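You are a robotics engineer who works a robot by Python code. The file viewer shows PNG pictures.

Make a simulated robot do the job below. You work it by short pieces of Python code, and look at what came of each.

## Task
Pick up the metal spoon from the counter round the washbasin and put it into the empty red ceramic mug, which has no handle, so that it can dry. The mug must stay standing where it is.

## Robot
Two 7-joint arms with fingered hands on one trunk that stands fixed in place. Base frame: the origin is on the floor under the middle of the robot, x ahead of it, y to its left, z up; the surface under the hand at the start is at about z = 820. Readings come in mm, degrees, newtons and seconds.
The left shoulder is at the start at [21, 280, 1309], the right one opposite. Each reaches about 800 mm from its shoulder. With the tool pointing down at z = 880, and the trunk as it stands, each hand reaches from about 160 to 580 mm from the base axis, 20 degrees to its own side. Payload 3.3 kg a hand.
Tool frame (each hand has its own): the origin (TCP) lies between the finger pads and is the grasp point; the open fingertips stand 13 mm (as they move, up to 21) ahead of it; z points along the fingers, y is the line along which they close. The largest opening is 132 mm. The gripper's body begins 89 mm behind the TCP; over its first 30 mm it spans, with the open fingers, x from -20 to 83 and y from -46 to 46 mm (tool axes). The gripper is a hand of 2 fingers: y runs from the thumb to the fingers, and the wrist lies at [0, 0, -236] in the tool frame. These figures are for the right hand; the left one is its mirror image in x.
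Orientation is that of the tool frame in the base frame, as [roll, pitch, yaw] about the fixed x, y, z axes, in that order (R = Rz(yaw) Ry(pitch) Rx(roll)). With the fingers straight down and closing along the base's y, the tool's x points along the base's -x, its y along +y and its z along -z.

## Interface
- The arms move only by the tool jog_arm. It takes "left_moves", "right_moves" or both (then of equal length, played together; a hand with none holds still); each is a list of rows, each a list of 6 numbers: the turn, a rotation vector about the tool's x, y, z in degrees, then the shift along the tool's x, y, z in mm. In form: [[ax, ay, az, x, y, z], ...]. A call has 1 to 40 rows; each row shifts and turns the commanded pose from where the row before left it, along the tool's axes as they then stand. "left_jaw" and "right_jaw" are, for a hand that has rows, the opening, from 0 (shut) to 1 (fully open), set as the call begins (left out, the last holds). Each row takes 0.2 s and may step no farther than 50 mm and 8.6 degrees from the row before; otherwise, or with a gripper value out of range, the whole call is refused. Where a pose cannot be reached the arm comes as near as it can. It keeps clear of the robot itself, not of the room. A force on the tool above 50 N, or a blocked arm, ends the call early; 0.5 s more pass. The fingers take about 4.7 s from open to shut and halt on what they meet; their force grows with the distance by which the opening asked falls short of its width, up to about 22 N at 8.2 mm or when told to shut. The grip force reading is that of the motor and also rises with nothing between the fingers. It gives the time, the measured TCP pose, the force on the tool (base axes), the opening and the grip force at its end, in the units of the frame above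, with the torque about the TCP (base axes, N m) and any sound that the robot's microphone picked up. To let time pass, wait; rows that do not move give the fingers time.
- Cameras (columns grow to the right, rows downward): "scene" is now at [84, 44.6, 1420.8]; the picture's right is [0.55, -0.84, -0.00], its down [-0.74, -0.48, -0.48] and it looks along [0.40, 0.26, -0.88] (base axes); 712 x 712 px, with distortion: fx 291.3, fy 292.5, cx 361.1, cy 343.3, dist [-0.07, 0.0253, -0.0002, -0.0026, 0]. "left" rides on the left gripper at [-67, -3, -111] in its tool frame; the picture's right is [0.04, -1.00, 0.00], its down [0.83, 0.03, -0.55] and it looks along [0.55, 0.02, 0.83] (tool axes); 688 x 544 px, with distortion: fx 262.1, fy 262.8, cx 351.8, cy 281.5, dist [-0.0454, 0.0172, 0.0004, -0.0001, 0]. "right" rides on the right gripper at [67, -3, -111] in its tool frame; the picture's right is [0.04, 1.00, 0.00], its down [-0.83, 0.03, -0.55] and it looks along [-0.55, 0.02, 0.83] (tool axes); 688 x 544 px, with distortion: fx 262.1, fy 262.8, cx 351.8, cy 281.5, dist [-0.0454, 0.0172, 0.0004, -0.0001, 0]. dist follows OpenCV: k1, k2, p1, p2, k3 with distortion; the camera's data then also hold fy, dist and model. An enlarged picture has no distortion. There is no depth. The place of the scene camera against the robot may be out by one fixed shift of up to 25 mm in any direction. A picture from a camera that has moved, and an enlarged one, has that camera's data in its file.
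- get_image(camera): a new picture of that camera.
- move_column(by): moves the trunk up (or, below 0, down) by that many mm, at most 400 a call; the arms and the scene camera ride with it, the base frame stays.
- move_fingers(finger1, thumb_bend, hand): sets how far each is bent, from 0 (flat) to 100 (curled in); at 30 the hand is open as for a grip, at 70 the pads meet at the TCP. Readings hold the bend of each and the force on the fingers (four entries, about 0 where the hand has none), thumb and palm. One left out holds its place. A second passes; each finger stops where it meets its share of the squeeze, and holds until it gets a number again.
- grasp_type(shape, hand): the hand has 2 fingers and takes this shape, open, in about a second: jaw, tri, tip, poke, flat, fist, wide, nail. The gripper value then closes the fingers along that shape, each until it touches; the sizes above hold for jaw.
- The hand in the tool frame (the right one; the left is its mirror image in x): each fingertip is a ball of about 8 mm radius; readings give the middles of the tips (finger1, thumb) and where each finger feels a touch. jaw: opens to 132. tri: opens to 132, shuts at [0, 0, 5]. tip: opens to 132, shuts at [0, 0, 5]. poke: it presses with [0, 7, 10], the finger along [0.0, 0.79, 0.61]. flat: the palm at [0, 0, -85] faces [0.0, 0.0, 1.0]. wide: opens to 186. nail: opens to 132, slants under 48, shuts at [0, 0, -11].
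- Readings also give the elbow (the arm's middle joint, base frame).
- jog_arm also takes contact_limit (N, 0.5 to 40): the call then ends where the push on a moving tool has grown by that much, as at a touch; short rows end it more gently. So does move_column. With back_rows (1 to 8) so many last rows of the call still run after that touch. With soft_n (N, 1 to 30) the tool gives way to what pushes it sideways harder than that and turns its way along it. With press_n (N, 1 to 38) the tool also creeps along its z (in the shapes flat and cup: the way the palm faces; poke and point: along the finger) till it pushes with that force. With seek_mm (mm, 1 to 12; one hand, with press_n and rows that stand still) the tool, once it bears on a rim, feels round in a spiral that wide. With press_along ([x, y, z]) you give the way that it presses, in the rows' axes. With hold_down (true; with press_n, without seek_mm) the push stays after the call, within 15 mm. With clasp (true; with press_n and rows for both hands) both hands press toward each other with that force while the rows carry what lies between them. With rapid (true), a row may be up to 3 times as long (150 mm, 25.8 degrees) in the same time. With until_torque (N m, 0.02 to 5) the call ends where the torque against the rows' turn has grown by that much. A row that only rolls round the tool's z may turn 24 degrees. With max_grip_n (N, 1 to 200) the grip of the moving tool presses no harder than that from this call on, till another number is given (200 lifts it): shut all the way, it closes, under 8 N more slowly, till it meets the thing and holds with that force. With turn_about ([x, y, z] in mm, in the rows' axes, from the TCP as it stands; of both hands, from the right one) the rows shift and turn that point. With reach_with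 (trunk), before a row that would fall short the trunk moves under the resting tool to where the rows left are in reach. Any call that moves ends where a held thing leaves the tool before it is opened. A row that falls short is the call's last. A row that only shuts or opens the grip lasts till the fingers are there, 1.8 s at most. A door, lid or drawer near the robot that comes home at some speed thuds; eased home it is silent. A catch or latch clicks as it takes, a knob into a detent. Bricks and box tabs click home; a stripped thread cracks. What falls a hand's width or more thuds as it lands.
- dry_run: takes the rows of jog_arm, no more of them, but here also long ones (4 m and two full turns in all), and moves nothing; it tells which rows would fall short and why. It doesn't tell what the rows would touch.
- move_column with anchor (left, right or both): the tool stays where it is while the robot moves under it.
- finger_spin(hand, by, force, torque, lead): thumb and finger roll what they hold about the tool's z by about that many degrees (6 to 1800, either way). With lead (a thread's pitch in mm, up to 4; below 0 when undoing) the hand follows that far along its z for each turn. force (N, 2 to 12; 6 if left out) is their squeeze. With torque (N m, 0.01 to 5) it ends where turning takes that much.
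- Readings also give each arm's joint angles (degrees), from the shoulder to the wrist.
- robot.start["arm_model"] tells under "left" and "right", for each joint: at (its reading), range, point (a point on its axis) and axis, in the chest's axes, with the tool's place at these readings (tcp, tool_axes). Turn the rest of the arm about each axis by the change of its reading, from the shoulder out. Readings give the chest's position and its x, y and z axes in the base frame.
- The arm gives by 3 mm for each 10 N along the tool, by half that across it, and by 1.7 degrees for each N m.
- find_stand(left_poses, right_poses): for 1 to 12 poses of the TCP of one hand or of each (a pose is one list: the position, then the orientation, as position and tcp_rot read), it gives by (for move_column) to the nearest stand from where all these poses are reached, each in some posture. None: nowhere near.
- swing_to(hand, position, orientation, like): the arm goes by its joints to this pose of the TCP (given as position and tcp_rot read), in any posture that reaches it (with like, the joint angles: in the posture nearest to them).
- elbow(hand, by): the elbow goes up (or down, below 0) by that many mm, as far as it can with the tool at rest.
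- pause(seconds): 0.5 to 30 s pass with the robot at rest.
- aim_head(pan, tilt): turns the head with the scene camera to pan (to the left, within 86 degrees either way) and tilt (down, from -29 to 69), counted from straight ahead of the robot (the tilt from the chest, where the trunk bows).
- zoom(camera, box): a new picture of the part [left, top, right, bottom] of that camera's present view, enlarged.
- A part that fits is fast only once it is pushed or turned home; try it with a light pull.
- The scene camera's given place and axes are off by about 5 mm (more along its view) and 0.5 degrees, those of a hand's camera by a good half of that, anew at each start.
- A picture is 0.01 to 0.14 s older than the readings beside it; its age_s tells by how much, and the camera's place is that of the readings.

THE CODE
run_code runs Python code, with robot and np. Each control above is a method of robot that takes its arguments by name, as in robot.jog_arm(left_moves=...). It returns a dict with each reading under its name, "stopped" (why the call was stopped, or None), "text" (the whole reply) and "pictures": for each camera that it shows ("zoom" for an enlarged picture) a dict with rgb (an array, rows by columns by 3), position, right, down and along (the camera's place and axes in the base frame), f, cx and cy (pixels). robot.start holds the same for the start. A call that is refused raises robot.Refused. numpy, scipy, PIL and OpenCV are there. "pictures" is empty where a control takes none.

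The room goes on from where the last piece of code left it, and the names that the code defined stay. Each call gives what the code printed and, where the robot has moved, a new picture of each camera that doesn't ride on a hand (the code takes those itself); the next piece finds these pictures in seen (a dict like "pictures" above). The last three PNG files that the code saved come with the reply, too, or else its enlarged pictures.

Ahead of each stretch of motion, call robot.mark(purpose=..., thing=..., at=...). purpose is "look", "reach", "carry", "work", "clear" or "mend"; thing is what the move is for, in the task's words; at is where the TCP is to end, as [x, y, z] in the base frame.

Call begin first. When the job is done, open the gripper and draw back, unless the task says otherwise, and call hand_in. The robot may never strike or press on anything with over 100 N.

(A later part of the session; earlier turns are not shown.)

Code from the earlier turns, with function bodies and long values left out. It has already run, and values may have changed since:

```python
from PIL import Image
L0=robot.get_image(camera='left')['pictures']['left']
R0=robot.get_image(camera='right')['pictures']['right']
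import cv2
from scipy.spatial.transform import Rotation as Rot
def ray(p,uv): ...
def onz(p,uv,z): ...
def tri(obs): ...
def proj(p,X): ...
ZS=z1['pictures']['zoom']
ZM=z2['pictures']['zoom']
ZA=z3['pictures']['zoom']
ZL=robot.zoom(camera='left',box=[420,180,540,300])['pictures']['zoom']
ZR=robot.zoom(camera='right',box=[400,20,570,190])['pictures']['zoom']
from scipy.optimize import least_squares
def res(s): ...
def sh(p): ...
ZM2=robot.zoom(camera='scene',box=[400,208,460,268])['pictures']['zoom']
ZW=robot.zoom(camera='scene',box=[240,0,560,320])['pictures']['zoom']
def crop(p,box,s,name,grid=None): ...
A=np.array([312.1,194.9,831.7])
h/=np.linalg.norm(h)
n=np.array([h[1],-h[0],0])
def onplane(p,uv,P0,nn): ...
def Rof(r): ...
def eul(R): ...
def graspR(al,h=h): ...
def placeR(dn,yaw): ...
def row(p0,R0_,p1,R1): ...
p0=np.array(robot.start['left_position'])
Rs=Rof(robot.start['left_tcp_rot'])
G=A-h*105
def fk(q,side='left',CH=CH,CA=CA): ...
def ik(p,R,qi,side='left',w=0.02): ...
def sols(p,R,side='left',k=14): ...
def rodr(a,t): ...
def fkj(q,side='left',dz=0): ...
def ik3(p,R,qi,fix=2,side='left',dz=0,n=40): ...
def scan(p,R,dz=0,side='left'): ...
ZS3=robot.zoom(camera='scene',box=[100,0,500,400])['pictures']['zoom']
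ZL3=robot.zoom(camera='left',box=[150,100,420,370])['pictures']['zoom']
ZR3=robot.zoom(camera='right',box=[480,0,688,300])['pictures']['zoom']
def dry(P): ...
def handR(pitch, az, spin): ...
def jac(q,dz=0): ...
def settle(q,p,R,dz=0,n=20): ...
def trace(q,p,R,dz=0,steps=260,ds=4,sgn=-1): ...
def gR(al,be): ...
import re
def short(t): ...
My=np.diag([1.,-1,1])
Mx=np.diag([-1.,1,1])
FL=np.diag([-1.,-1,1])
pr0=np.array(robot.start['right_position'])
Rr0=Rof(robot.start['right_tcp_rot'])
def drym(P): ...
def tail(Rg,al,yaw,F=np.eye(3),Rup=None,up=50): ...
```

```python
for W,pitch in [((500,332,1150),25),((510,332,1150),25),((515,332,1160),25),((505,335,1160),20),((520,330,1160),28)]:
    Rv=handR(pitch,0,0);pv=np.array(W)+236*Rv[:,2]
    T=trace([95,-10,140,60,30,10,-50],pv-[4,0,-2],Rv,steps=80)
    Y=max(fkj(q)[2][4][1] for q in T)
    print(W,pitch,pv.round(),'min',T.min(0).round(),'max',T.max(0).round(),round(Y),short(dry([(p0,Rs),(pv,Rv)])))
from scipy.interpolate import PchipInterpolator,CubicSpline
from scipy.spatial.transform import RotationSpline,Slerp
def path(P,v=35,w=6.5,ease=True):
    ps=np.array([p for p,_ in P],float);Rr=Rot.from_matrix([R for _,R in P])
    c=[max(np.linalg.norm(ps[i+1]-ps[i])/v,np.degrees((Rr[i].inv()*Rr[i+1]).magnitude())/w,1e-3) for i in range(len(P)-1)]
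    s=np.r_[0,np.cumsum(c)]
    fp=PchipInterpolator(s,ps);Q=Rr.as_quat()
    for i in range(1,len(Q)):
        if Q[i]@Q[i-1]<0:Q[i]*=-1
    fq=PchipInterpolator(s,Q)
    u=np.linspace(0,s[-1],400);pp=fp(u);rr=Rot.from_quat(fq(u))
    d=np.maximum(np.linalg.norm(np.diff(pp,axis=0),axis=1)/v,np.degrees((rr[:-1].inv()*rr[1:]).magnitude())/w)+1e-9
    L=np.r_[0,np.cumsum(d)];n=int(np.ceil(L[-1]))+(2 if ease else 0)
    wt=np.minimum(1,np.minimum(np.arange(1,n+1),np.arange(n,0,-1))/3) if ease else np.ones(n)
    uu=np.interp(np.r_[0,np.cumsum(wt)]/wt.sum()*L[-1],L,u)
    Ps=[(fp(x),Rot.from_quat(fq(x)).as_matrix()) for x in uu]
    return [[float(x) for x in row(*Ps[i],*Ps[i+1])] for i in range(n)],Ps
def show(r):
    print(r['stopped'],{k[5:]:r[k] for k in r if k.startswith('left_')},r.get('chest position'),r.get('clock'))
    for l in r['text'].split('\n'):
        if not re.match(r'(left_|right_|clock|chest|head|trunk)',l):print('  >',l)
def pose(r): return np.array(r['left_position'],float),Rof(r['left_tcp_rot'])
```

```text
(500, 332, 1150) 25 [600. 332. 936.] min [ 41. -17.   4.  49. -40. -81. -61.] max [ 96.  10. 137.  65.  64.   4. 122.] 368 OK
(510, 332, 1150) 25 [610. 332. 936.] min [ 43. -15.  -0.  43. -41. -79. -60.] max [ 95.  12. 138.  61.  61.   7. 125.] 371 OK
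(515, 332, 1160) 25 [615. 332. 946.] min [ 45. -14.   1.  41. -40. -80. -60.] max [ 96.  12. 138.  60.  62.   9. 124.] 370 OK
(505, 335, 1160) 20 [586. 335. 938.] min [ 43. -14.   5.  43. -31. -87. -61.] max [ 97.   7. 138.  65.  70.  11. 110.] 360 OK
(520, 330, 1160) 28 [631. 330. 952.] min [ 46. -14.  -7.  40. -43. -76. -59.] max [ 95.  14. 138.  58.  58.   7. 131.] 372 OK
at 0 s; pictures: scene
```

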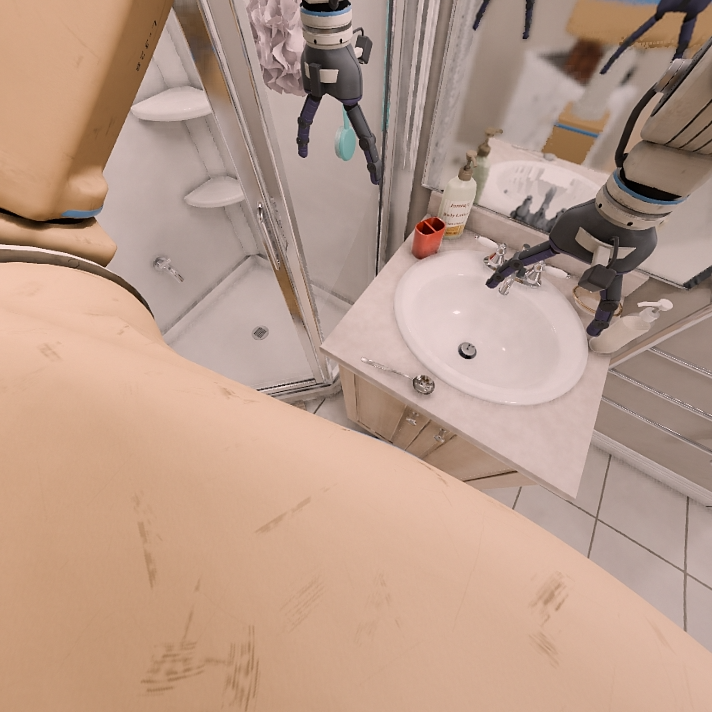

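```python
Rv=handR(23,0,0);pv=np.array([510,333,1158])+236*Rv[:,2]
rows,Ps=path([(p0,Rs),(pv,Rv)],v=32)
print(len(rows),robot.dry_run(left_moves=rows)['text'])
robot.mark(purpose='reach',thing='metal spoon',at=[float(x) for x in G])
r=robot.jog_arm(left_moves=rows,left_jaw=0.25);show(r)
if r['stopped'] is None:
    r=robot.elbow(hand='left',by=float(1105-r['left_elbow'][2]));show(r)
L1=robot.get_image(camera='left')['pictures']['left'];Image.fromarray(L1['rgb']).save('L1.png')
```

```text
11 every row is in reach
left fingertips at the last pose, as now bent (base frame): [[603.0, 406.0, 938.0], [602.0, 257.0, 937.0]]
None {'position': [601.3, 332.0, 942.0], 'tcp_rot': [179.8, 22.9, 179.8], 'ft_force': [-0.1, 0.4, 0.4], 'wrist_torque': [-0.03, -0.02, -0.03], 'gripper_width': 31.9, 'finger_force': 0.0, 'shape': 'jaw', 'bend': [60.0, 61.0], 'finger forces': [0.1, 0.0, 0.0, 0.0, 0.1, 0.1], 'fingertips': [[0.6, 23.4, 5.3], [0.3, -24.9, 4.7]], 'joint angles': [94.2, -10.8, 129.5, 56.1, 43.7, 5.4, -54.6], 'elbow': [313.5, 247.4, 1309.2]} [7.3, 1.9, 1307.3] 3.4
  > left joints allow a turn about the tool's z of: [360.0, -240.0]
None {'position': [600.8, 332.1, 942.0], 'tcp_rot': [179.9, 23.2, 179.9], 'ft_force': [0.8, 0.2, -0.1], 'wrist_torque': [0.02, 0.02, 0.0], 'gripper_width': 31.9, 'finger_force': 0.1, 'shape': 'jaw', 'bend': [60.0, 61.0], 'finger forces': [0.0, 0.0, 0.0, 0.0, 0.0, 0.1], 'fingertips': [[-0.3, 25.0, 4.4], [0.3, -24.9, 4.7]], 'joint angles': [52.2, -7.0, 14.9, 53.1, 52.4, -73.1, 28.6], 'elbow': [264.0, 252.2, 1154.3]} [7.1, 2.0, 1307.3] 5.9
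  > left hand out of reach, approached as far as the arm can: row 1
at 6 s; pictures: scene, L1.png
```

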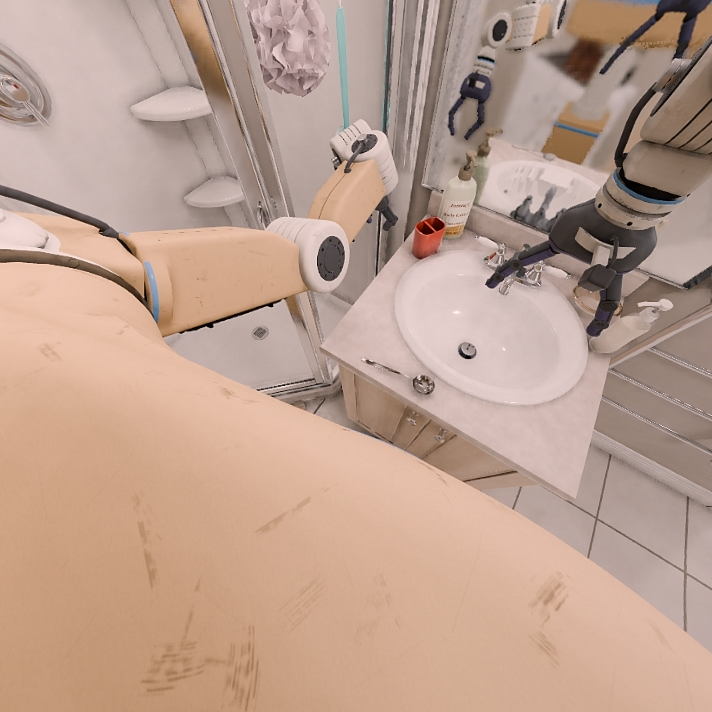

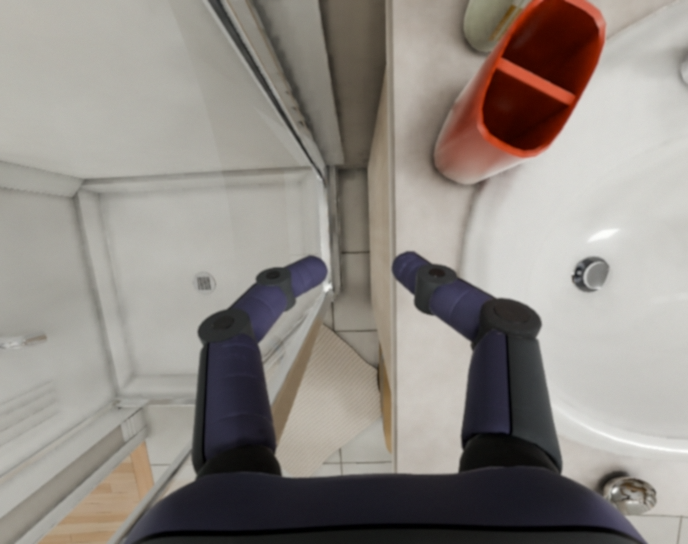

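```python
rv=r
ZL4=robot.zoom(camera='left',box=[420,0,630,190])['pictures']['zoom'];Image.fromarray(ZL4['rgb']).save('ZL4.png')
print({k:v for k,v in ZL4.items() if k!='rgb'})
pc,Rc=pose(rv)
G=A-h*111;G[2]=850
for flip in (0,1):
    F=FL if flip else np.eye(3)
    for al,be,bu in [(0,0,0),(0,0,10),(0,5,15),(0,10,15),(0,15,20),(8,10,15)]:
        for via in (0,1):
            pre=[(pc,Rc)]+([((540,150,900),handR(23,0,48 if flip else -42))] if via else [])
            print(flip,al,be,bu,via,dry(pre+tail(gR(al,be)@F,al,0,F,Rup=gR(al,bu)@F,up=40))[:150].replace('left hand would fall short:',''))
```

```text
{'position': array([ 618.7,  329. , 1071.1]), 'right': array([-0.0364, -0.9991, -0.019 ]), 'down': array([-0.9829,  0.0323,  0.1811]), 'along': array([-0.1803,  0.0253, -0.9833]), 'f': 717.5, 'cx': -143.0, 'cy': 793.2, 'age_s': 0.037}
0 0 0 0 0  row 1, 3, 4, 5, 6, 7 (row 1: joint 6 at its end (1 is at the shoulder); short by 22.0 mm and 5.0 degrees; another posture 
0 0 0 0 1  row 2, 4, 5, 6, 7, 8 (row 2: joint 6 at its end (1 is at the shoulder); short by 10.0 mm and 2.0 degrees; another posture 
0 0 0 10 0  row 4 (row 4: the arm would meet the robot's body; short by 182.0 mm and 56.0 degrees; another posture of the arm reaches 
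0 0 0 10 1  row 5 (row 5: the arm would meet the robot's body; short by 177.0 mm and 54.0 degrees; another posture of the arm reaches 
0 0 5 15 0 every row is in reach
0 0 5 15 1 every row is in reach
0 0 10 15 0 every row is in reach
0 0 10 15 1 every row is in reach
0 0 15 20 0 every row is in reach
0 0 15 20 1 every row is in reach
0 8 10 15 0 every row is in reach
0 8 10 15 1 every row is in reach
1 0 0 0 0  row 1, 2, 3, 4, 5, 6, 7 (row 1: joint 6, 7 at its end (1 is at the shoulder); short by 88.0 mm and 23.0 degrees; another p
1 0 0 0 1  row 2, 3, 4, 5, 6, 7, 8 (row 2: joint 6, 7 at its end (1 is at the shoulder); short by 59.0 mm and 14.0 degrees; another p
1 0 0 10 0  row 1, 2, 3, 4, 5, 6, 7 (row 1: joint 6, 7 at its end (1 is at the shoulder); short by 64.0 mm and 16.0 degrees; another p
1 0 0 10 1  row 2, 3, 4, 5, 6, 7, 8 (row 2: joint 6, 7 at its end (1 is at the shoulder); short by 53.0 mm and 11.0 degrees; another p
1 0 5 15 0  row 1, 2, 3, 4, 5, 6, 7 (row 1: joint 6, 7 at its end (1 is at the shoulder); short by 62.0 mm and 16.0 degrees; another p
1 0 5 15 1  row 2, 3, 4, 5, 6, 7, 8 (row 2: joint 5, 6, 7 at its end (1 is at the shoulder); short by 56.0 mm and 12.0 degrees; anothe
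1 0 10 15 0  row 1, 2, 3, 4, 5, 6, 7 (row 1: joint 6, 7 at its end (1 is at the shoulder); short by 62.0 mm and 16.0 degrees; another p
1 0 10 15 1  row 2, 3, 4, 5, 6, 7, 8 (row 2: joint 5, 6, 7 at its end (1 is at the shoulder); short by 56.0 mm and 12.0 degrees; anothe
1 0 15 20 0  row 1, 2, 3, 4, 5, 6, 7 (row 1: joint 5, 7 at its end (1 is at the shoulder); short by 69.0 mm and 17.0 degrees; another p
1 0 15 20 1  row 2, 3, 4, 5, 6, 7, 8 (row 2: joint 5, 7 at its end (1 is at the shoulder); short by 64.0 mm and 13.0 degrees; another p
1 8 10 15 0  row 1, 2, 3, 4, 5, 6, 7 (row 1: joint 6, 7 at its end (1 is at the shoulder); short by 87.0 mm and 22.0 degrees; another p
1 8 10 15 1  row 2, 3, 4, 5, 6, 7, 8 (row 2: joint 6, 7 at its end (1 is at the shoulder); short by 71.0 mm and 15.0 degrees; another p
at 6 s; pictures: scene, ZL4.png
```

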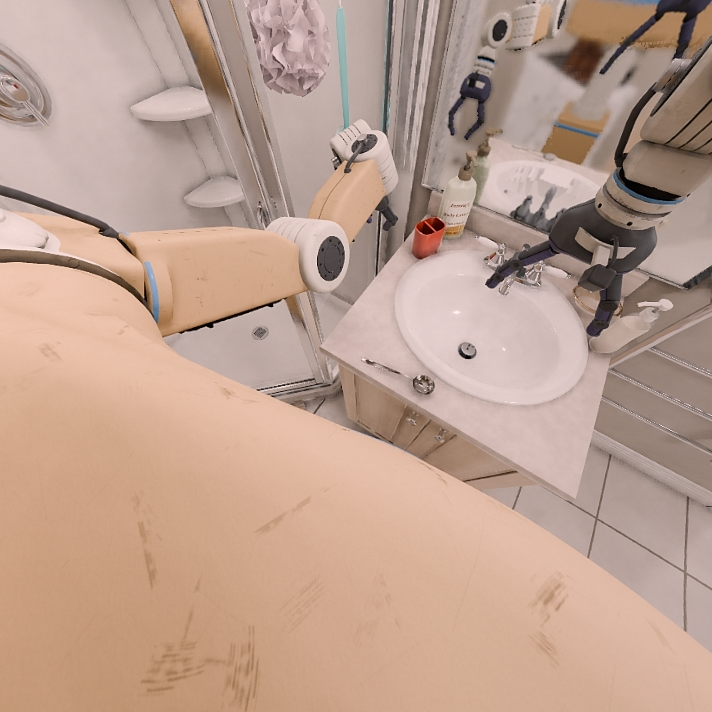

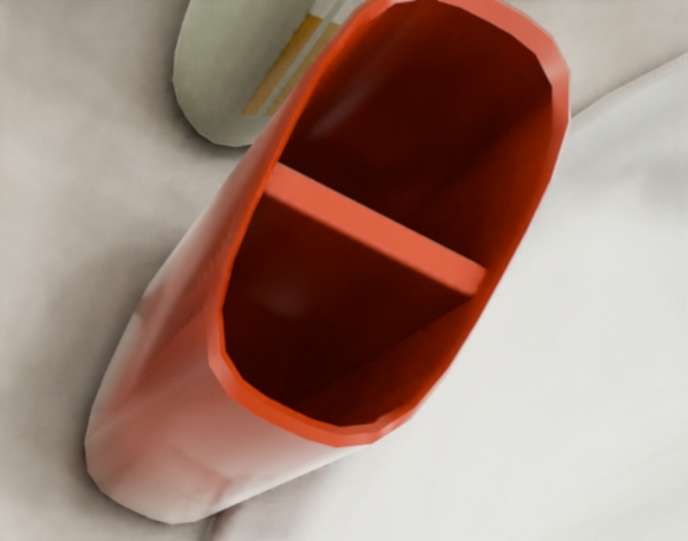

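```python
M2=sh(ZM2)
print('div left',tri([(ZL4,(271,178)),(M2,(296,166))]),'div right',tri([(ZL4,(481,283)),(M2,(426,291))]))
rimL=[(208,352),(213,308),(222,258),(262,180),(320,68),(362,5),(505,3),(550,35),(570,72),(568,120),(553,177),(498,288),(445,372),(415,412),(375,441),(335,447),(270,424),(222,390)]
rimS=[(181,236),(187,212),(225,182),(300,147),(370,120),(412,113),(442,117),(497,148),(532,185),(543,215),(530,245),(470,277),(400,304),(330,327),(300,332),(265,324),(215,286),(187,258)]
for z in (912,916,920,924):
    for nm,p,pts_ in (('L',ZL4,rimL),('S',M2,rimS)):
        X=np.array([onz(p,b,z)[:2] for b in pts_],np.float32);print(z,nm,[np.round(x,1) for x in cv2.minAreaRect(X)])
print('base',[onz(ZL4,b,829).round() for b in [(88,425),(86,465),(105,495),(140,517),(175,524)]])
for al in (0,6,12,18):
    print(al,[short(dry([(pc,Rc)]+tail(gR(al,be),al,0,Rup=gR(al,bu),up=40))) for be,bu in [(2,12),(4,12),(4,15),(6,15),(8,17)]])
```

```text
div left (array([707.4, 248.8, 909.8]), [1.3, 1.3]) div right (array([687.3, 205.9, 909.1]), [1.4, 1.4])
912 L [array([698.2, 226.3]), array([51.4, 80.3]), np.float64(62.0)]
912 S [array([694.7, 227.7]), array([53.5, 82.4]), np.float64(61.5)]
916 L [array([696.2, 228.8]), array([50.1, 78.3]), np.float64(62.0)]
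916 S [array([689.8, 226.2]), array([53.1, 81.7]), np.float64(61.5)]
920 L [array([694.2, 231.4]), array([48.9, 76.3]), np.float64(62.0)]
920 S [array([684.9, 224.8]), array([52.7, 81.1]), np.float64(61.5)]
924 L [array([692.2, 234. ]), array([47.6, 74.3]), np.float64(62.0)]
924 S [array([680.1, 223.3]), array([52.2, 80.4]), np.float64(61.5)]
base [array([689., 259., 829.]), array([677., 259., 829.]), array([668., 253., 829.]), array([661., 242., 829.]), array([658., 231., 829.])]
0 ['OK', 'OK', 'OK', 'OK', 'OK']
6 ['OK', 'OK', 'OK', 'OK', 'OK']
12 ['r1  the shoulder) 31.0/7.0', 'r1  the shoulder) 31.0/7.0', 'r1  the shoulder) 16.0/4.0', 'r1  the shoulder) 16.0/4.0', 'r1  the shoulder) 5.0/1.0']
18 ['r1  the shoulder) 74.0/17.0', 'r1  the shoulder) 74.0/17.0', 'r1  the shoulder) 63.0/15.0', 'r1  the shoulder) 63.0/15.0', 'r1  the shoulder) 56.0/13.0']
at 6 s; pictures: scene
```

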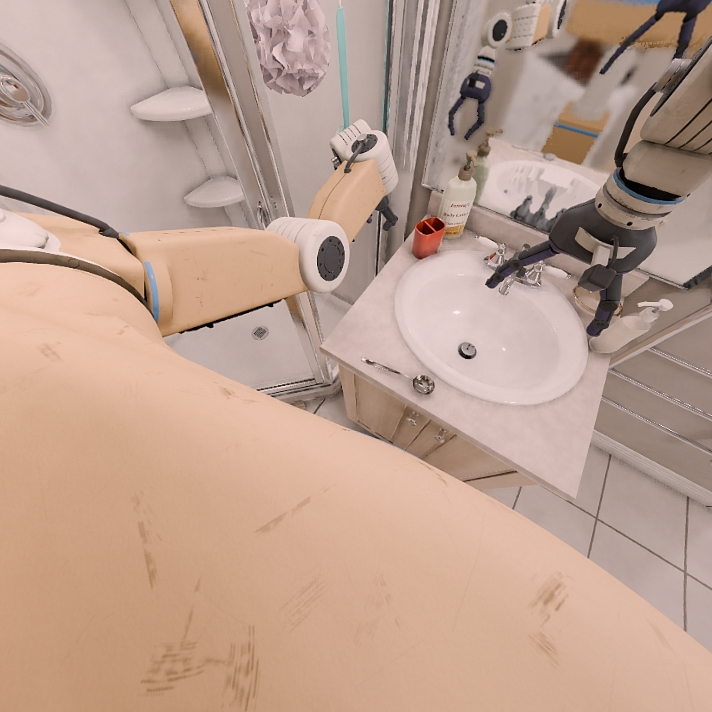

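```python
AL=3
Rpre=gR(AL,12);ppre=G+[-2,0,36]
rows,Ps=path([(pc,Rc),(ppre,Rpre)],v=30,w=6.5)
print(len(rows),robot.dry_run(left_moves=rows)['text'])
assert robot.dry_run(left_moves=rows)['text'].startswith('every')
robot.mark(purpose='reach',thing='metal spoon',at=[float(x) for x in G])
r=robot.jog_arm(left_moves=rows);show(r);print(ppre,eul(Rpre))
L2=robot.get_image(camera='left')['pictures']['left'];Image.fromarray(L2['rgb']).save('L2.png')
ZL5=robot.zoom(camera='left',box=[240,130,480,370])['pictures']['zoom'];Image.fromarray(ZL5['rgb']).resize((1376,1082),Image.BICUBIC).save('ZL5.png')
ZR5=robot.zoom(camera='right',box=[400,20,570,190])['pictures']['zoom'];Image.fromarray(ZR5['rgb']).save('ZR5.png')
```

```text
16 every row is in reach
left fingertips at the last pose, as now bent (base frame): [[346.0, 87.0, 887.0], [297.0, 83.0, 877.0]]
None {'position': [320.0, 84.0, 888.2], 'tcp_rot': [167.9, -3.2, 96.4], 'ft_force': [0.2, 0.2, 0.0], 'wrist_torque': [0.02, 0.01, 0.01], 'gripper_width': 31.9, 'finger_force': 0.0, 'shape': 'jaw', 'bend': [60.0, 61.0], 'finger forces': [0.1, 0.1, 0.0, 0.0, 0.1, 0.1], 'fingertips': [[-0.3, 25.0, 4.4], [0.3, -24.9, 4.7]], 'joint angles': [31.5, 7.3, -77.1, 104.1, 51.8, -114.9, 31.2], 'elbow': [178.6, 289.9, 1064.4]} [6.6, 0.2, 1308.7] 9.7
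  > left joints allow a turn about the tool's z of: [240.0, -140.0]
[320.87382883  84.42409941 886.        ] [167.98401017  -2.93438478  96.19426571]
at 10 s; pictures: scene, L2.png, ZL5.png, ZR5.png
```

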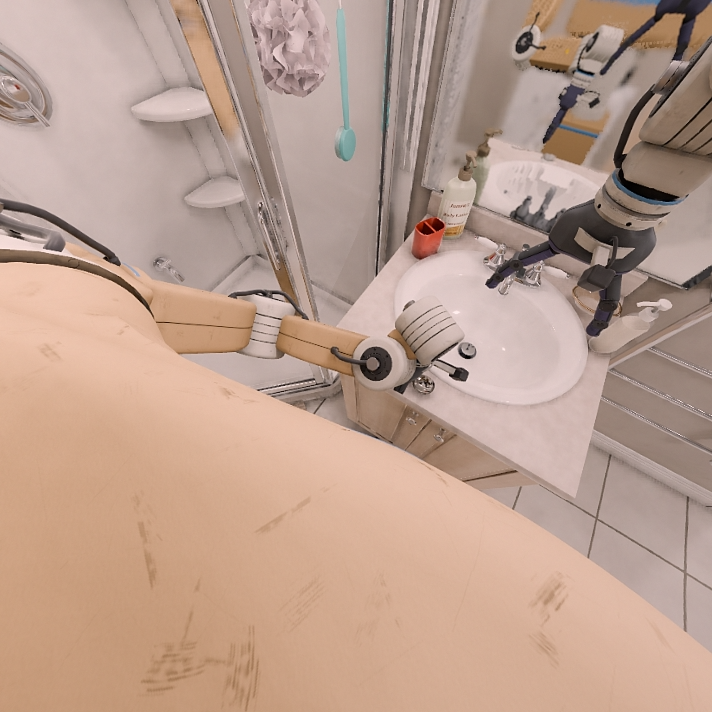

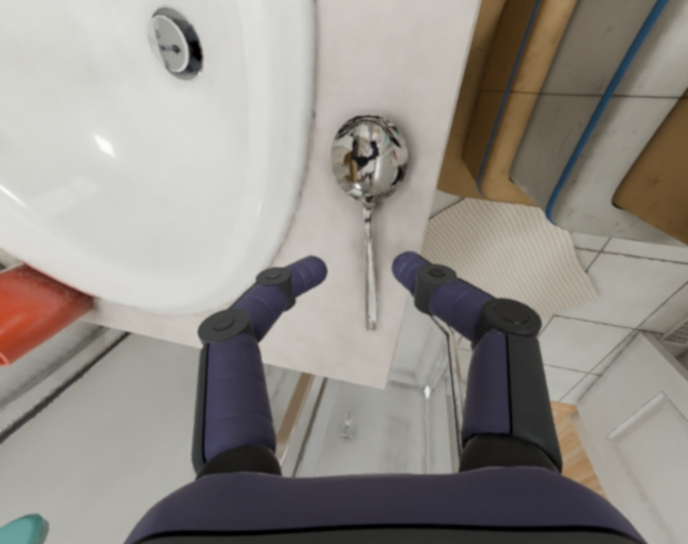

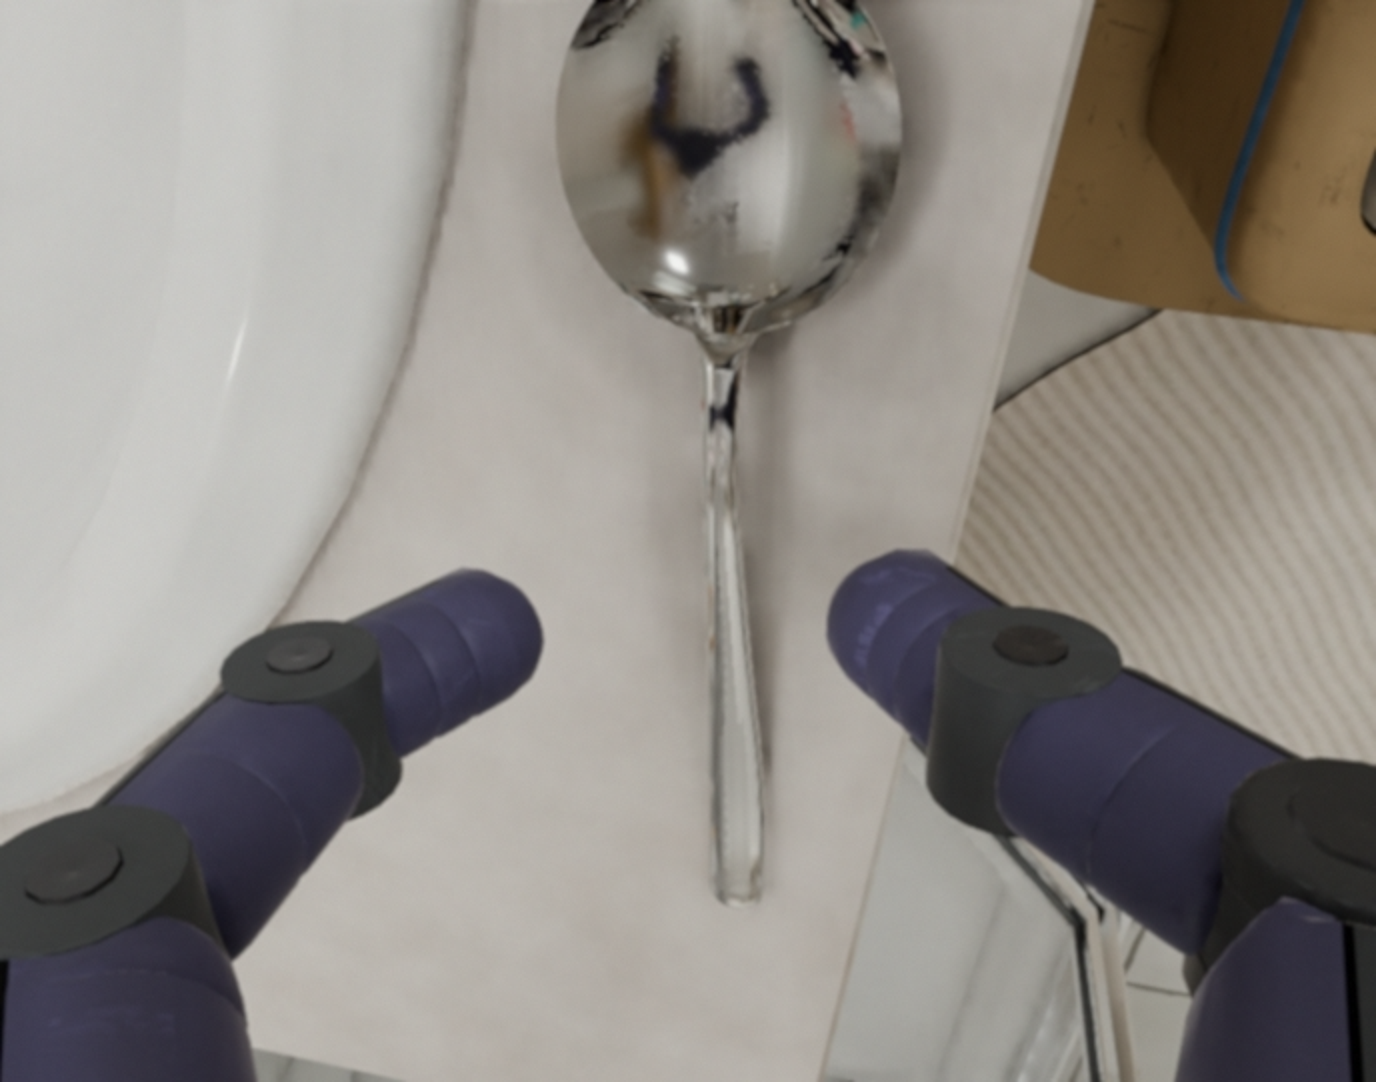

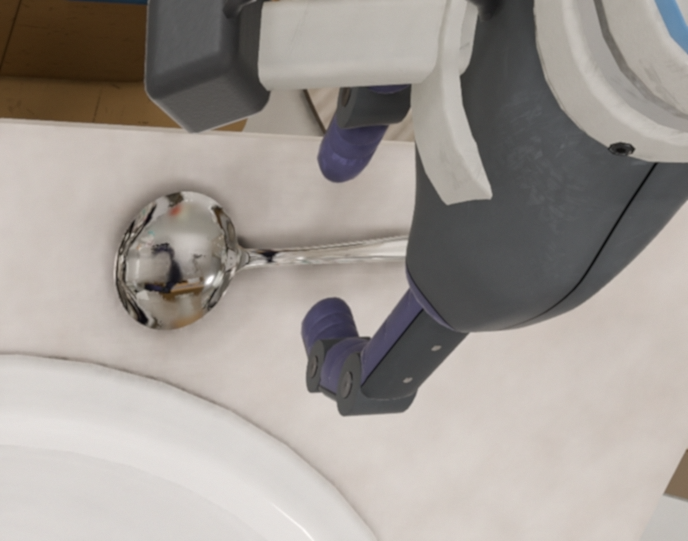

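```python
rp=r;pc,Rc=pose(r)
tips=[pc+Rc@np.array(t) for t in r['left_fingertips']]
print(tips)
for t,a,b in zip(tips,[(236.5,318.5),(451,313)],[(325,320),(340,161)]):
    print(proj(ZL5,t),a,proj(ZR5,t),b,tri([(ZL5,a),(ZR5,b)]))
print(ZL5['f'],ZL5['position'],ZR5['position'])
print('handle end',tri([(ZL5,(369,453)),(ZL,(111,290))]),tri([(ZL5,(369,453)),(ZL,(111,290)),(ZR,(553,234))]))
print('neck',tri([(ZL5,(362,168)),(ZL,(438,263))]),tri([(ZL5,(362,168)),(ZL,(438,263)),(ZR,(240,255))]))
print('tip',tri([(L2,(369,114)),(ZL,(566,240))]),tri([(L2,(369,114)),(ZL,(566,240)),(ZR,(112,263))]))
print('corner',tri([(L2,(385,389)),(L0,(376,257))]),tri([(L2,(385,389)),(L0,(376,257)),(R0,(641,72))]))
for z in (838,842,846):
    print(z,np.linalg.norm(onz(ZL5,(278.5,62),z)-onz(ZL5,(451,64),z)))
for v,z in [(190,845.5),(210,846.5),(230,847),(260,846),(320,841),(400,834)]:
    u={190:361,210:360.5,230:360,260:361,320:365,400:369}[v]
    X=onz(ZL5,(u,v),z);print(X.round(1),round((A-X)@h,1),round((X-A)@n,1))
```

```text
[array([345.24804048,  86.47790969, 889.12000848]), array([296.68953445,  82.23805165, 878.41696705])]
[220.32836143 319.16674829] (236.5, 318.5) [316.0931727  325.21124285] (325, 320) (array([344. ,  92. , 881.2]), [0.5, 0.5])
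[438.0587618  312.77918265] (451, 313) [335.75949474 150.70054246] (340, 161) (array([295. ,  90.7, 863.9]), [2.4, 2.4])
581.7 [303.6   7.3 991.3] [ 341.2  -51.  1221.4]
handle end (array([308.9, 192.9, 825.1]), [0.4, 0.4]) (array([310.4, 194.4, 826.9]), [2.8, 1.2, 3.3])
neck (array([321.8,  66.6, 838.6]), [0.4, 0.4]) (array([323. ,  68.2, 840.5]), [2.6, 0.7, 2.8])
tip (array([327.7,  19.4, 838.2]), [1.8, 1.8]) (array([328.3,  20.4, 839.6]), [2.3, 1.9, 1.4])
corner (array([282.6, 292.3, 820.8]), [1.1, 1.1]) (array([284.8, 293.5, 823.2]), [3.5, 2.0, 4.2])
838 42.619477356365266
842 41.50742315267662
846 40.39536894898804
[321.1  69.6 845.5] 125.6 -3.2
[320.5  74.8 846.5] 120.4 -3.3
[320.1  80.4 847. ] 114.7 -3.2
[319.   90.2 846. ] 104.9 -3.3
[316.3 114.2 841. ] 80.7 -3.7
[311.9 154.4 834. ] 40.2 -4.2
at 10 s; pictures: none, as the robot has not moved
```

```python
ZR6=robot.zoom(camera='right',box=[445,60,525,130])['pictures']['zoom']
ZR7=robot.zoom(camera='right',box=[165,220,255,290])['pictures']['zoom']
ZR8=robot.zoom(camera='right',box=[455,235,545,305])['pictures']['zoom']
ZL6=robot.zoom(camera='left',box=[315,105,425,225])['pictures']['zoom']
Image.fromarray(np.vstack([np.hstack([ZR6['rgb'],ZL6['rgb']]),np.hstack([ZR7['rgb'],ZR8['rgb']])])).save('a.png')
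print([z['rgb'].shape for z in (ZR6,ZL6,ZR7,ZR8)])
def ball(p,X,rad=8,k=60):
    d=X-p['position'];D=np.linalg.norm(d);d=d/D;a=np.cross(d,[1,0,0]);a/=np.linalg.norm(a);b=np.cross(d,a)
    return np.array([proj(p,X+rad*(a*np.cos(t)+b*np.sin(t))) for t in np.linspace(0,2*np.pi,k)])
def over(p,Xs):
    im=p['rgb'].copy()
    for X in Xs: cv2.polylines(im,[np.round(ball(p,X)*16).astype(np.int32)],True,(0,255,0),1,cv2.LINE_AA,4)
    return im
prr=np.array(r['right_position']);Rrr=Rof(r['right_tcp_rot']);rt=[prr+Rrr@np.array(t) for t in r['right_fingertips']]
Image.fromarray(np.vstack([np.hstack([over(ZR6,tips),over(ZL5,tips)]),np.hstack([over(ZR7,rt),over(ZR8,rt)])])).save('b.png')
```

```text
[(541, 688, 3), (541, 688, 3), (541, 688, 3), (541, 688, 3)]
at 10 s; pictures: a.png, b.png
```

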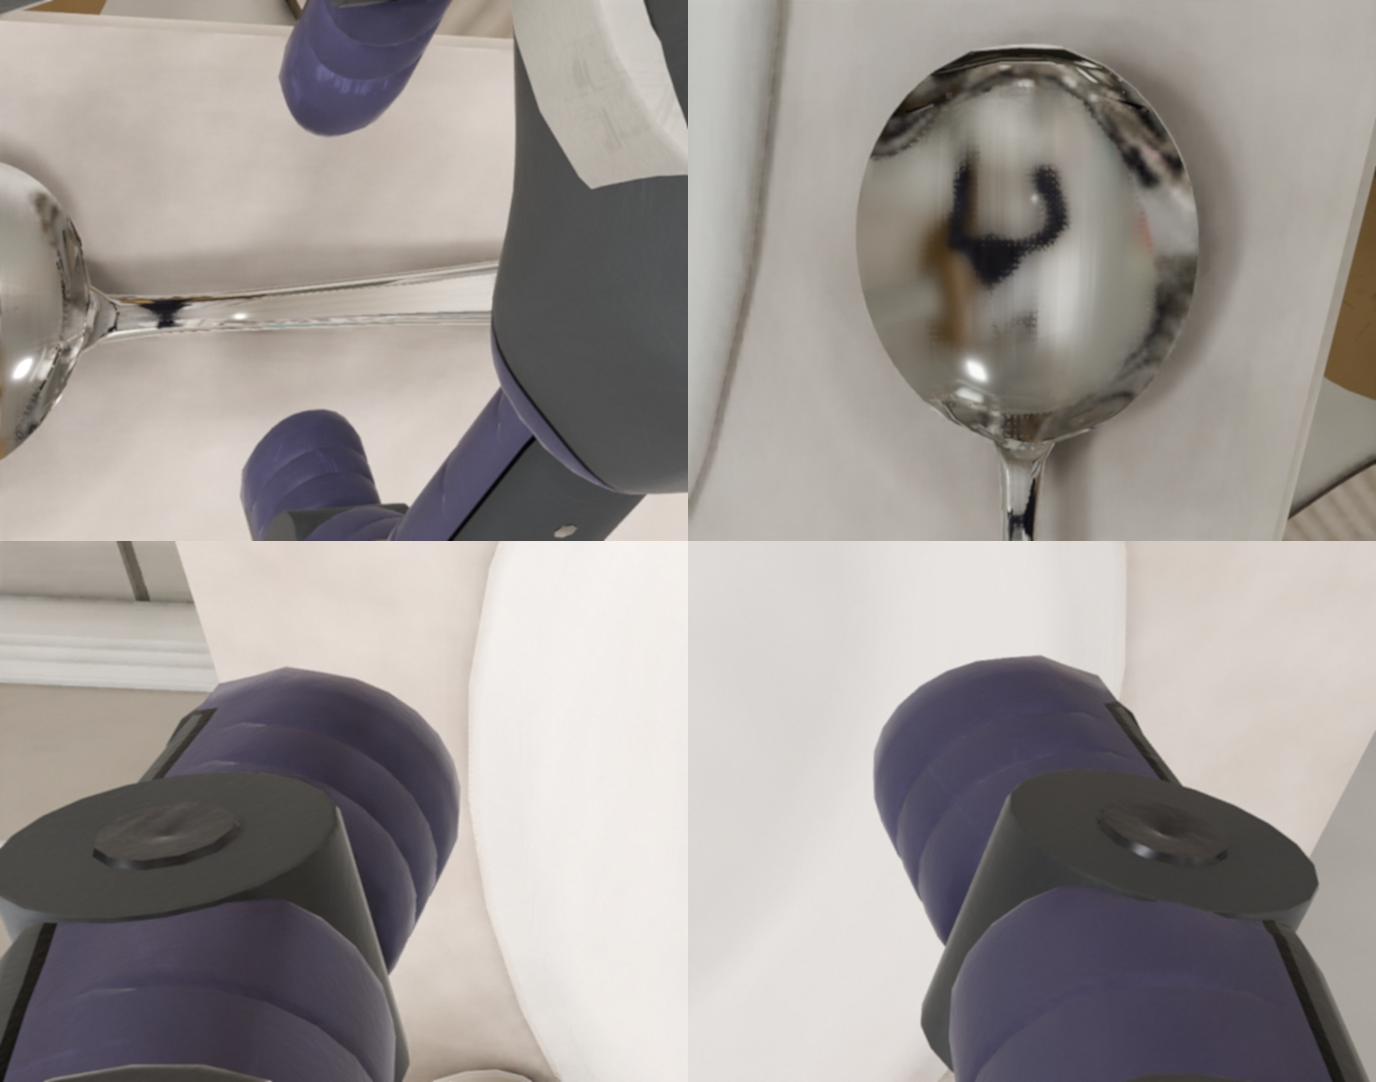

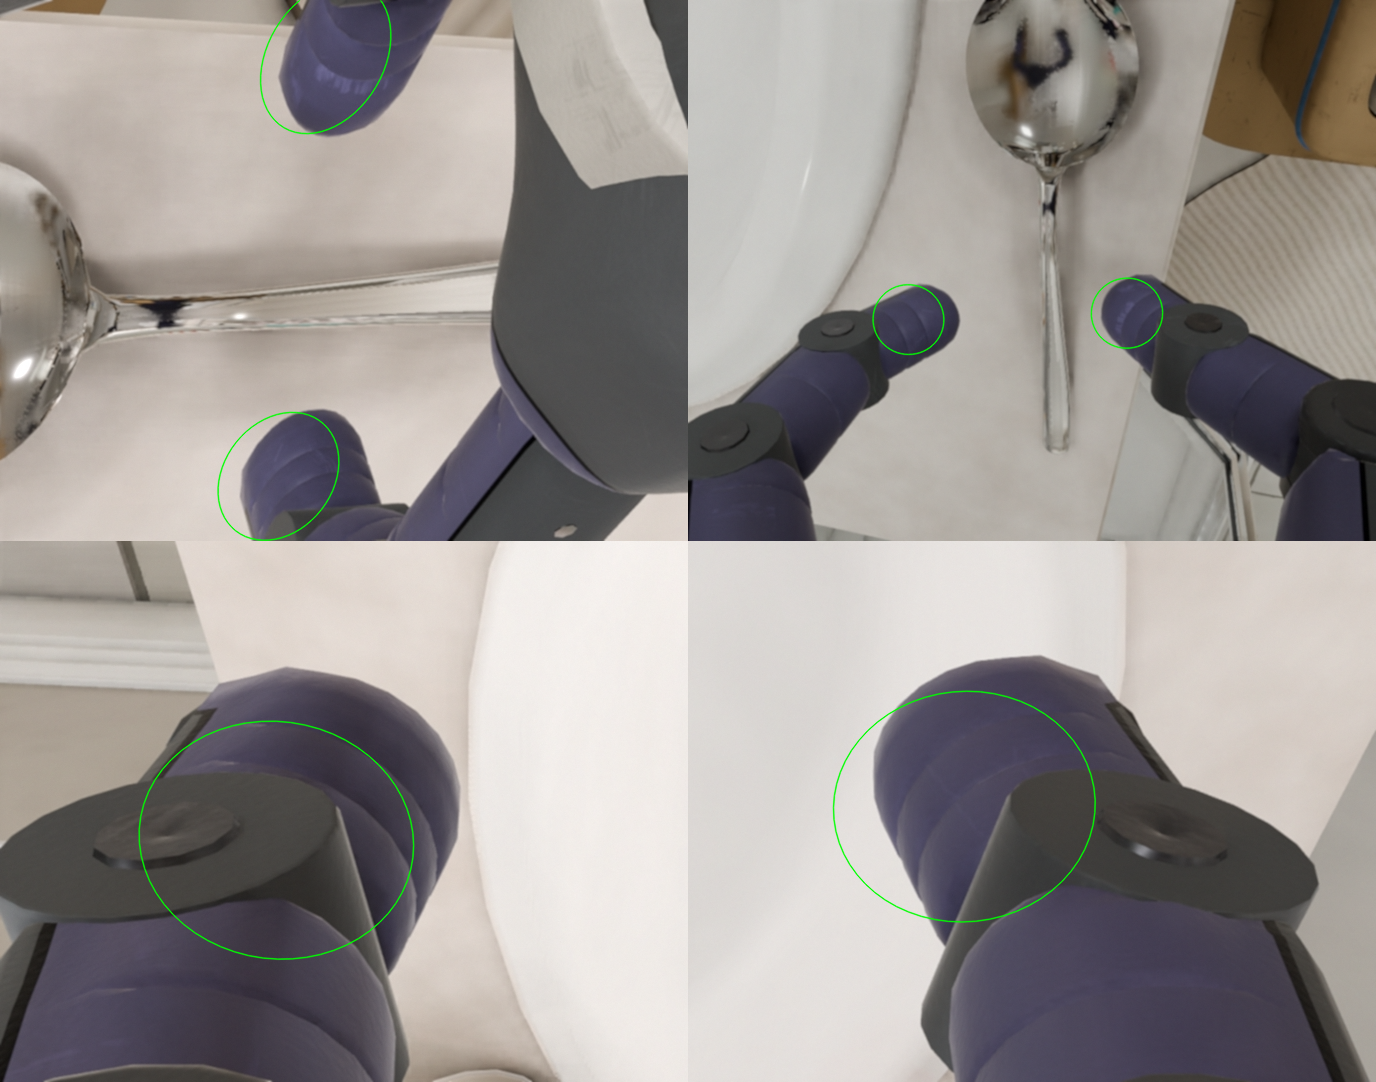

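```python
def corr(p,e):
    q=dict(p);B=np.column_stack([p['right'],p['down'],p['along']]);B2=B@Rot.from_rotvec(e[3:],degrees=True).as_matrix()
    q['position']=np.array(p['position'])+B@e[:3];q['right'],q['down'],q['along']=B2.T;return q
st=robot.start
lt0=[p0+Rs@np.array(t) for t in [(0,74.4,4.7),(0,-75,5)]];rt0=[pr0+Rr0@np.array(t) for t in st['right_fingertips']]
known=[('R',ZR6,tips[0],proj(ZR6,tips[0])+[23,-1],.6),('R',ZR6,tips[1],proj(ZR6,tips[1])+[21,1],.6),
('L',ZL5,tips[0],proj(ZL5,tips[0])+[15.5,0],.5),('L',ZL5,tips[1],proj(ZL5,tips[1])+[11,-1],.5),
('R',ZR7,rt[1],proj(ZR7,rt[1])+[44,-40],.6),('R',ZR8,rt[0],proj(ZR8,rt[0])+[41,-33],.6),
('S',ZW,lt0[0],(141,349),2),('S',ZW,lt0[1],(298,409),2),('S',ZM,rt0[0],(643,668),2),('S',ZA,rt0[1],(524,337),2),
('L',L0,lt0[0],(219,276),1.2),('L',L0,lt0[1],(504,266),1.2)]
feat={'end':[('L',ZL,(111,290),.7),('R',ZR,(553,234),.7),('S',ZS,(122,228),.7),('L',ZL5,(369,453),.7)],
'neck':[('L',ZL,(438,263),1),('R',ZR,(240,255),1),('S',ZS,(430,351),1),('L',ZL6,(337,446),1),('R',ZR6,(100,318),1)],
'tip':[('L',ZL,(566,240),2),('R',ZR,(112,263),1.5),('S',ZS,(556,399),3),('L',ZL6,(337,45),1)],
'FL':[('L',L0,(376,257),2),('L',ZL3,(524,316),1),('R',ZR3,(558,132),1),('S',ZA,(19,368),1.5),('S',ZS3,(391,617),1.5),('L',L2,(385,389),1.5)],
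'FR':[('R',R0,(136,44),2),('S',ZA,(494,650),2)],
'dl':[('L',ZL4,(271,178),.8),('S',ZM2,(296,166),.8)],'dr':[('L',ZL4,(481,283),1.2),('S',ZM2,(426,291),1.2)]}
names=list(feat);X0=np.array([tri([(p,uv) for _,p,uv,_ in feat[k]])[0] for k in names])
def pre(p,uv):
    o,d=ray(p,uv);B=np.column_stack([p['right'],p['down'],p['along']]);return o,B,np.linalg.solve(B,d)
kn=[(c,pre(p,uv),X,s) for c,p,X,uv,s in known];ft=[(c,pre(p,uv),i,s) for i,k in enumerate(names) for c,p,uv,s in feat[k]]
def res(x):
    E={'L':x[:6],'R':x[6:12],'S':x[12:18]};X=x[18:].reshape(-1,3);Rr={c:Rot.from_rotvec(E[c][3:],degrees=True).as_matrix() for c in E}
    out=[E['L']/[3,3,3,.35,.35,.35],E['R']/[3,3,3,.35,.35,.35],E['S']/[15,15,15,.5,.5,.5]]
    for c,(o,B,d),Y,s in kn+[(c,a,X[i],s) for c,a,i,s in ft]:
        out.append(np.cross(Y-o-B@E[c][:3],B@Rr[c]@d)/s)
    out.append([(X[3,2]-X[4,2])/.5,(X[0,2]-X[3,2]-3)/1.5])
    return np.concatenate(out)
f=least_squares(res,np.r_[np.zeros(18),X0.ravel()],loss='soft_l1');x=f.x
sd=np.sqrt(np.diag(np.linalg.inv(f.jac.T@f.jac)))
EL,ER,ES=x[:6],x[6:12],x[12:18];print(x[:18].reshape(3,6).round(2),np.sqrt(np.mean(f.fun**2)))
XF=dict(zip(names,x[18:].reshape(-1,3)))
for k,s in zip(names,sd[18:].reshape(-1,3)):print(k,XF[k].round(1),s.round(1))
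A=XF['end'];N=XF['neck'];h2=A-N;h2[2]=0;h2/=np.linalg.norm(h2);n2=np.array([h2[1],-h2[0],0]);print(h2)
for u,v in [(600,238),(700,233),(770,227),(820,218),(865,208)]:
    X=onplane(corr(ZL,EL),(90+u/2.5,180+v/2.5),A,n2);print('L',round((A-X)@h2,1),X.round(1))
for u,v in [(500,263),(600,301),(680,329),(730,351),(780,380),(820,403)]:
    X=onplane(corr(ZS,ES),(100+u/2.5,190+v/2.5),A,n2);print('S',round((A-X)@h2,1),X.round(1))
for uv in [(361,190),(360.5,210),(360,230),(361,260)]:
    X=onz(corr(ZL5,EL),uv,N[2]+3.5);print('L5',round((A-X)@h2,1),round((X-A)@n2,1),X.round(1))
for uv in [(130,317),(170,314),(230,312),(300,308)]:
    X=onz(corr(ZR6,ER),uv,N[2]+3.5);print('R6',round((A-X)@h2,1),round((X-A)@n2,1),X.round(1))
for z in (834,838,842):
    a=onz(corr(ZR,ER),(90+225/2.5,170+48/2.5),z);b=onz(corr(ZR,ER),(90+185/2.5,170+396/2.5),z)
    print(z,(b-a)@n2,(onz(corr(ZL6,EL),(168,236),z)-onz(corr(ZL6,EL),(511,240),z))@n2)
```

```text
[[ -3.23   0.95  -2.82   0.39   0.06  -0.11]
 [ -2.54   3.04  -0.28   0.27  -0.08  -0.33]
 [  3.88   8.85 -19.76  -0.16  -0.33   0.43]] 0.6002866271052957
end [311.5 195.1 823.6] [0.6 1.2 1.8]
neck [325.   67.6 837.6] [0.7 0.9 2.4]
tip [330.2  18.9 836.4] [1.1 1.  3.8]
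FL [285.6 296.1 819.6] [0.9 1.5 2. ]
FR [ 286.4 -313.6  819.6] [2.2 2.5 2. ]
dl [713.  248.1 907.9] [1.8 1.4 2.6]
dr [691.6 204.2 907.9] [1.7 1.7 2.4]
[-0.10497694  0.99447466  0.        ]
L 85.6 [320.5 109.9 836.5]
L 100.4 [322.1  95.3 839.3]
L 110.9 [323.2  84.8 840.4]
L 119.2 [324.   76.6 839.5]
L 126.9 [324.9  68.9 838.1]
S 75.9 [319.5 119.6 835.4]
S 92.2 [321.2 103.4 837.9]
S 104.9 [322.5  90.8 840.8]
S 112.9 [323.4  82.8 841. ]
S 121.3 [324.3  74.5 838.8]
S 127.9 [325.   67.9 837.1]
L5 124.9 -0.0 [324.6  70.9 841.1]
L5 119.0 0.2 [324.2  76.8 841.1]
L5 112.8 0.4 [323.7  83.  841.1]
L5 103.0 0.2 [322.5  92.7 841.1]
R6 124.0 0.6 [325.2  71.9 841.1]
R6 117.5 0.6 [324.5  78.3 841.1]
R6 107.9 1.0 [323.8  88.  841.1]
R6 96.6 1.1 [322.8  99.1 841.1]
834 45.36299753928386 44.87847428167337
838 44.897158767622166 43.761572262174326
842 44.431319995960585 42.64467024267534
at 10 s; pictures: none, as the robot has not moved
```

```python
h=h2;n=n2
def gR(al,be): return rodr(-h,np.radians(be))@graspR(al,h)
Rg=gR(AL,2);C=A-h*112+n*0.4;C[2]=839.5;G=C-5*Rg[:,2]
rows,Ps=path([(pc,Rc),(G+[0,0,.5],Rg)],v=12,w=3)
print(G,len(rows),robot.dry_run(left_moves=rows)['text'])
t=dry([(pc,Rc),(G,Rg)]+tail(Rg,AL,0,Rup=gR(AL,13),up=45)[2:]);print(t);assert t.startswith('every')
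robot.mark(purpose='reach',thing='metal spoon',at=[float(x) for x in G])
r=robot.jog_arm(left_moves=rows);show(r)
pc,Rc=pose(r);print([ (pc+Rc@np.array(t)).round(1) for t in r['left_fingertips']],C)
ZL7=robot.zoom(camera='left',box=[240,130,480,370])['pictures']['zoom']
ZR9=robot.zoom(camera='right',box=[400,40,540,160])['pictures']['zoom']
tips=[pc+Rc@np.array(t) for t in r['left_fingertips']]
Image.fromarray(np.hstack([over(corr(ZL7,EL),tips+[np.mean(tips,0)]),over(corr(ZR9,ER),tips+[np.mean(tips,0)])])).save('a.png')
```

```text
[323.54082813  83.50123272 844.49010598] 6 every row is in reach
left fingertips at the last pose, as now bent (base frame): [[349.0, 87.0, 839.0], [299.0, 82.0, 838.0]]
every row is in reach
None {'position': [323.6, 84.4, 842.9], 'tcp_rot': [178.4, -2.8, 95.7], 'ft_force': [-0.3, 0.5, -0.7], 'wrist_torque': [0.01, -0.03, 0.01], 'gripper_width': 31.9, 'finger_force': 0.0, 'shape': 'jaw', 'bend': [60.0, 61.0], 'finger forces': [0.1, 0.1, 0.0, 0.0, 0.0, 0.0], 'fingertips': [[-0.3, 25.0, 4.4], [0.3, -24.9, 4.7]], 'joint angles': [22.7, -0.9, -59.6, 88.5, 51.9, -110.2, 12.7], 'elbow': [145.2, 253.4, 1048.1]} [6.5, -0.0, 1308.7] 11.8
  > left joints allow a turn about the tool's z of: [180.0, -170.0]
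[array([348.6,  86.8, 839.2]), array([298.9,  82.5, 837.5])] [323.68665329  83.77975974 839.5       ]
at 12 s; pictures: scene, a.png
```

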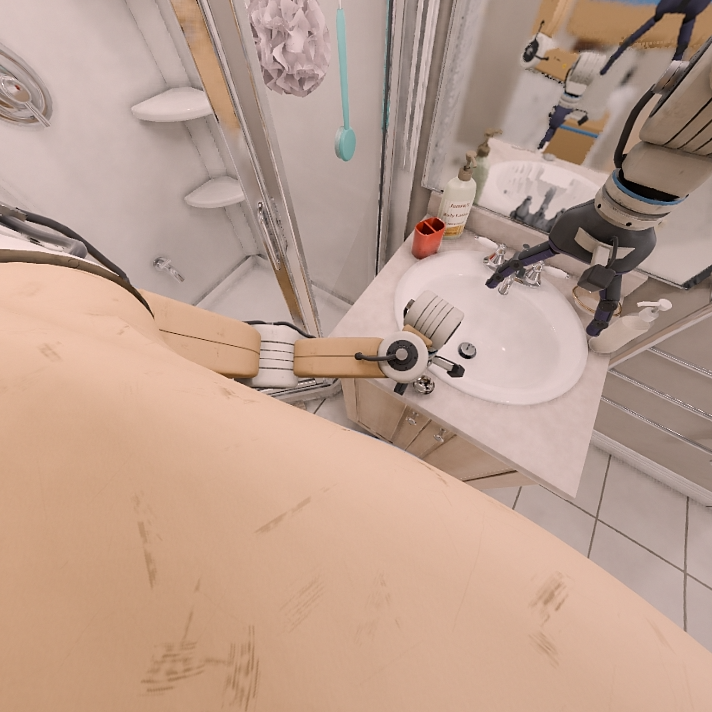

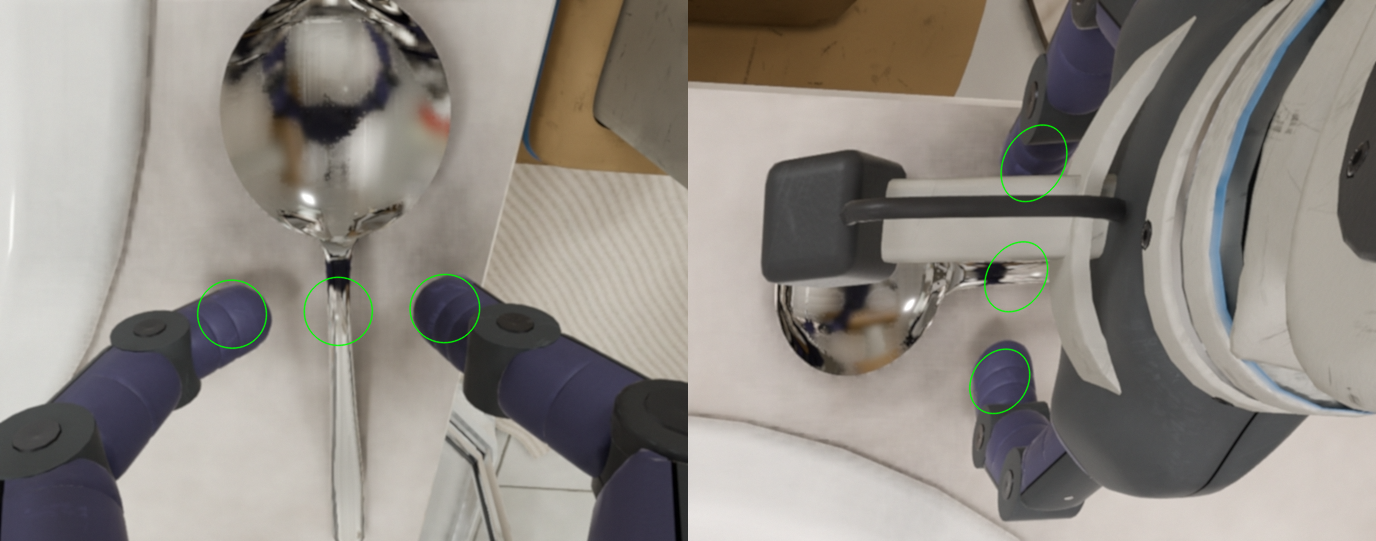

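```python
for z in (830,834,838,842):
    print(z,(onz(corr(ZL7,EL),(220,108),z)-onz(corr(ZL7,EL),(451.5,108),z))@n,(onz(corr(ZL6,EL),(168,236),z)-onz(corr(ZL6,EL),(511,240),z))@n)
print(tri([(corr(ZL7,EL),(338,246)),(corr(ZL6,EL),(337,446))]),tri([(corr(ZL7,EL),(338,246)),(corr(ZL,EL),(438,263))]))
```

```text
830 46.904933768640014 45.99537630117242
834 45.384705326738896 44.87847428167337
838 43.86447688483785 43.761572262174326
842 42.34424844293674 42.64467024267534
(array([324.7,  64.4, 844. ]), [0.6, 0.6]) (array([324.9,  68.1, 837.9]), [0.0, 0.0])
at 12 s; pictures: none, as the robot has not moved
```

```python
robot.mark(purpose='reach',thing='metal spoon',at=[float(x) for x in G])
r=robot.jog_arm(left_moves=[[0,0,0,0,0,-1.2]]+[[0]*6]*6,left_jaw=0);show(r)
ZL8=robot.zoom(camera='left',box=[210,100,510,440])['pictures']['zoom'];Image.fromarray(ZL8['rgb']).save('a.png')
```

```text
None {'position': [323.9, 83.3, 847.1], 'tcp_rot': [178.2, -2.8, 95.7], 'ft_force': [1.1, 0.8, 5.5], 'mean force': [0.23, -0.04, 1.89], 'wrist_torque': [-0.06, -0.03, 0.02], 'gripper_width': 2.0, 'finger_force': 22.1, 'shape': 'jaw', 'bend': [71.0, 73.0], 'finger forces': [0.0, 0.0, 0.0, 0.0, 0.1, 0.0], 'fingertips': [[0.0, 6.6, 2.9], [-0.8, -3.4, 2.3]], 'joint angles': [23.1, -0.8, -59.8, 89.0, 51.9, -110.8, 13.0], 'elbow': [145.0, 252.1, 1048.1]} [6.2, -0.1, 1308.8] 13.7
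  > left joints allow a turn about the tool's z of: [180.0, -170.0]
at 14 s; pictures: scene, a.png
```

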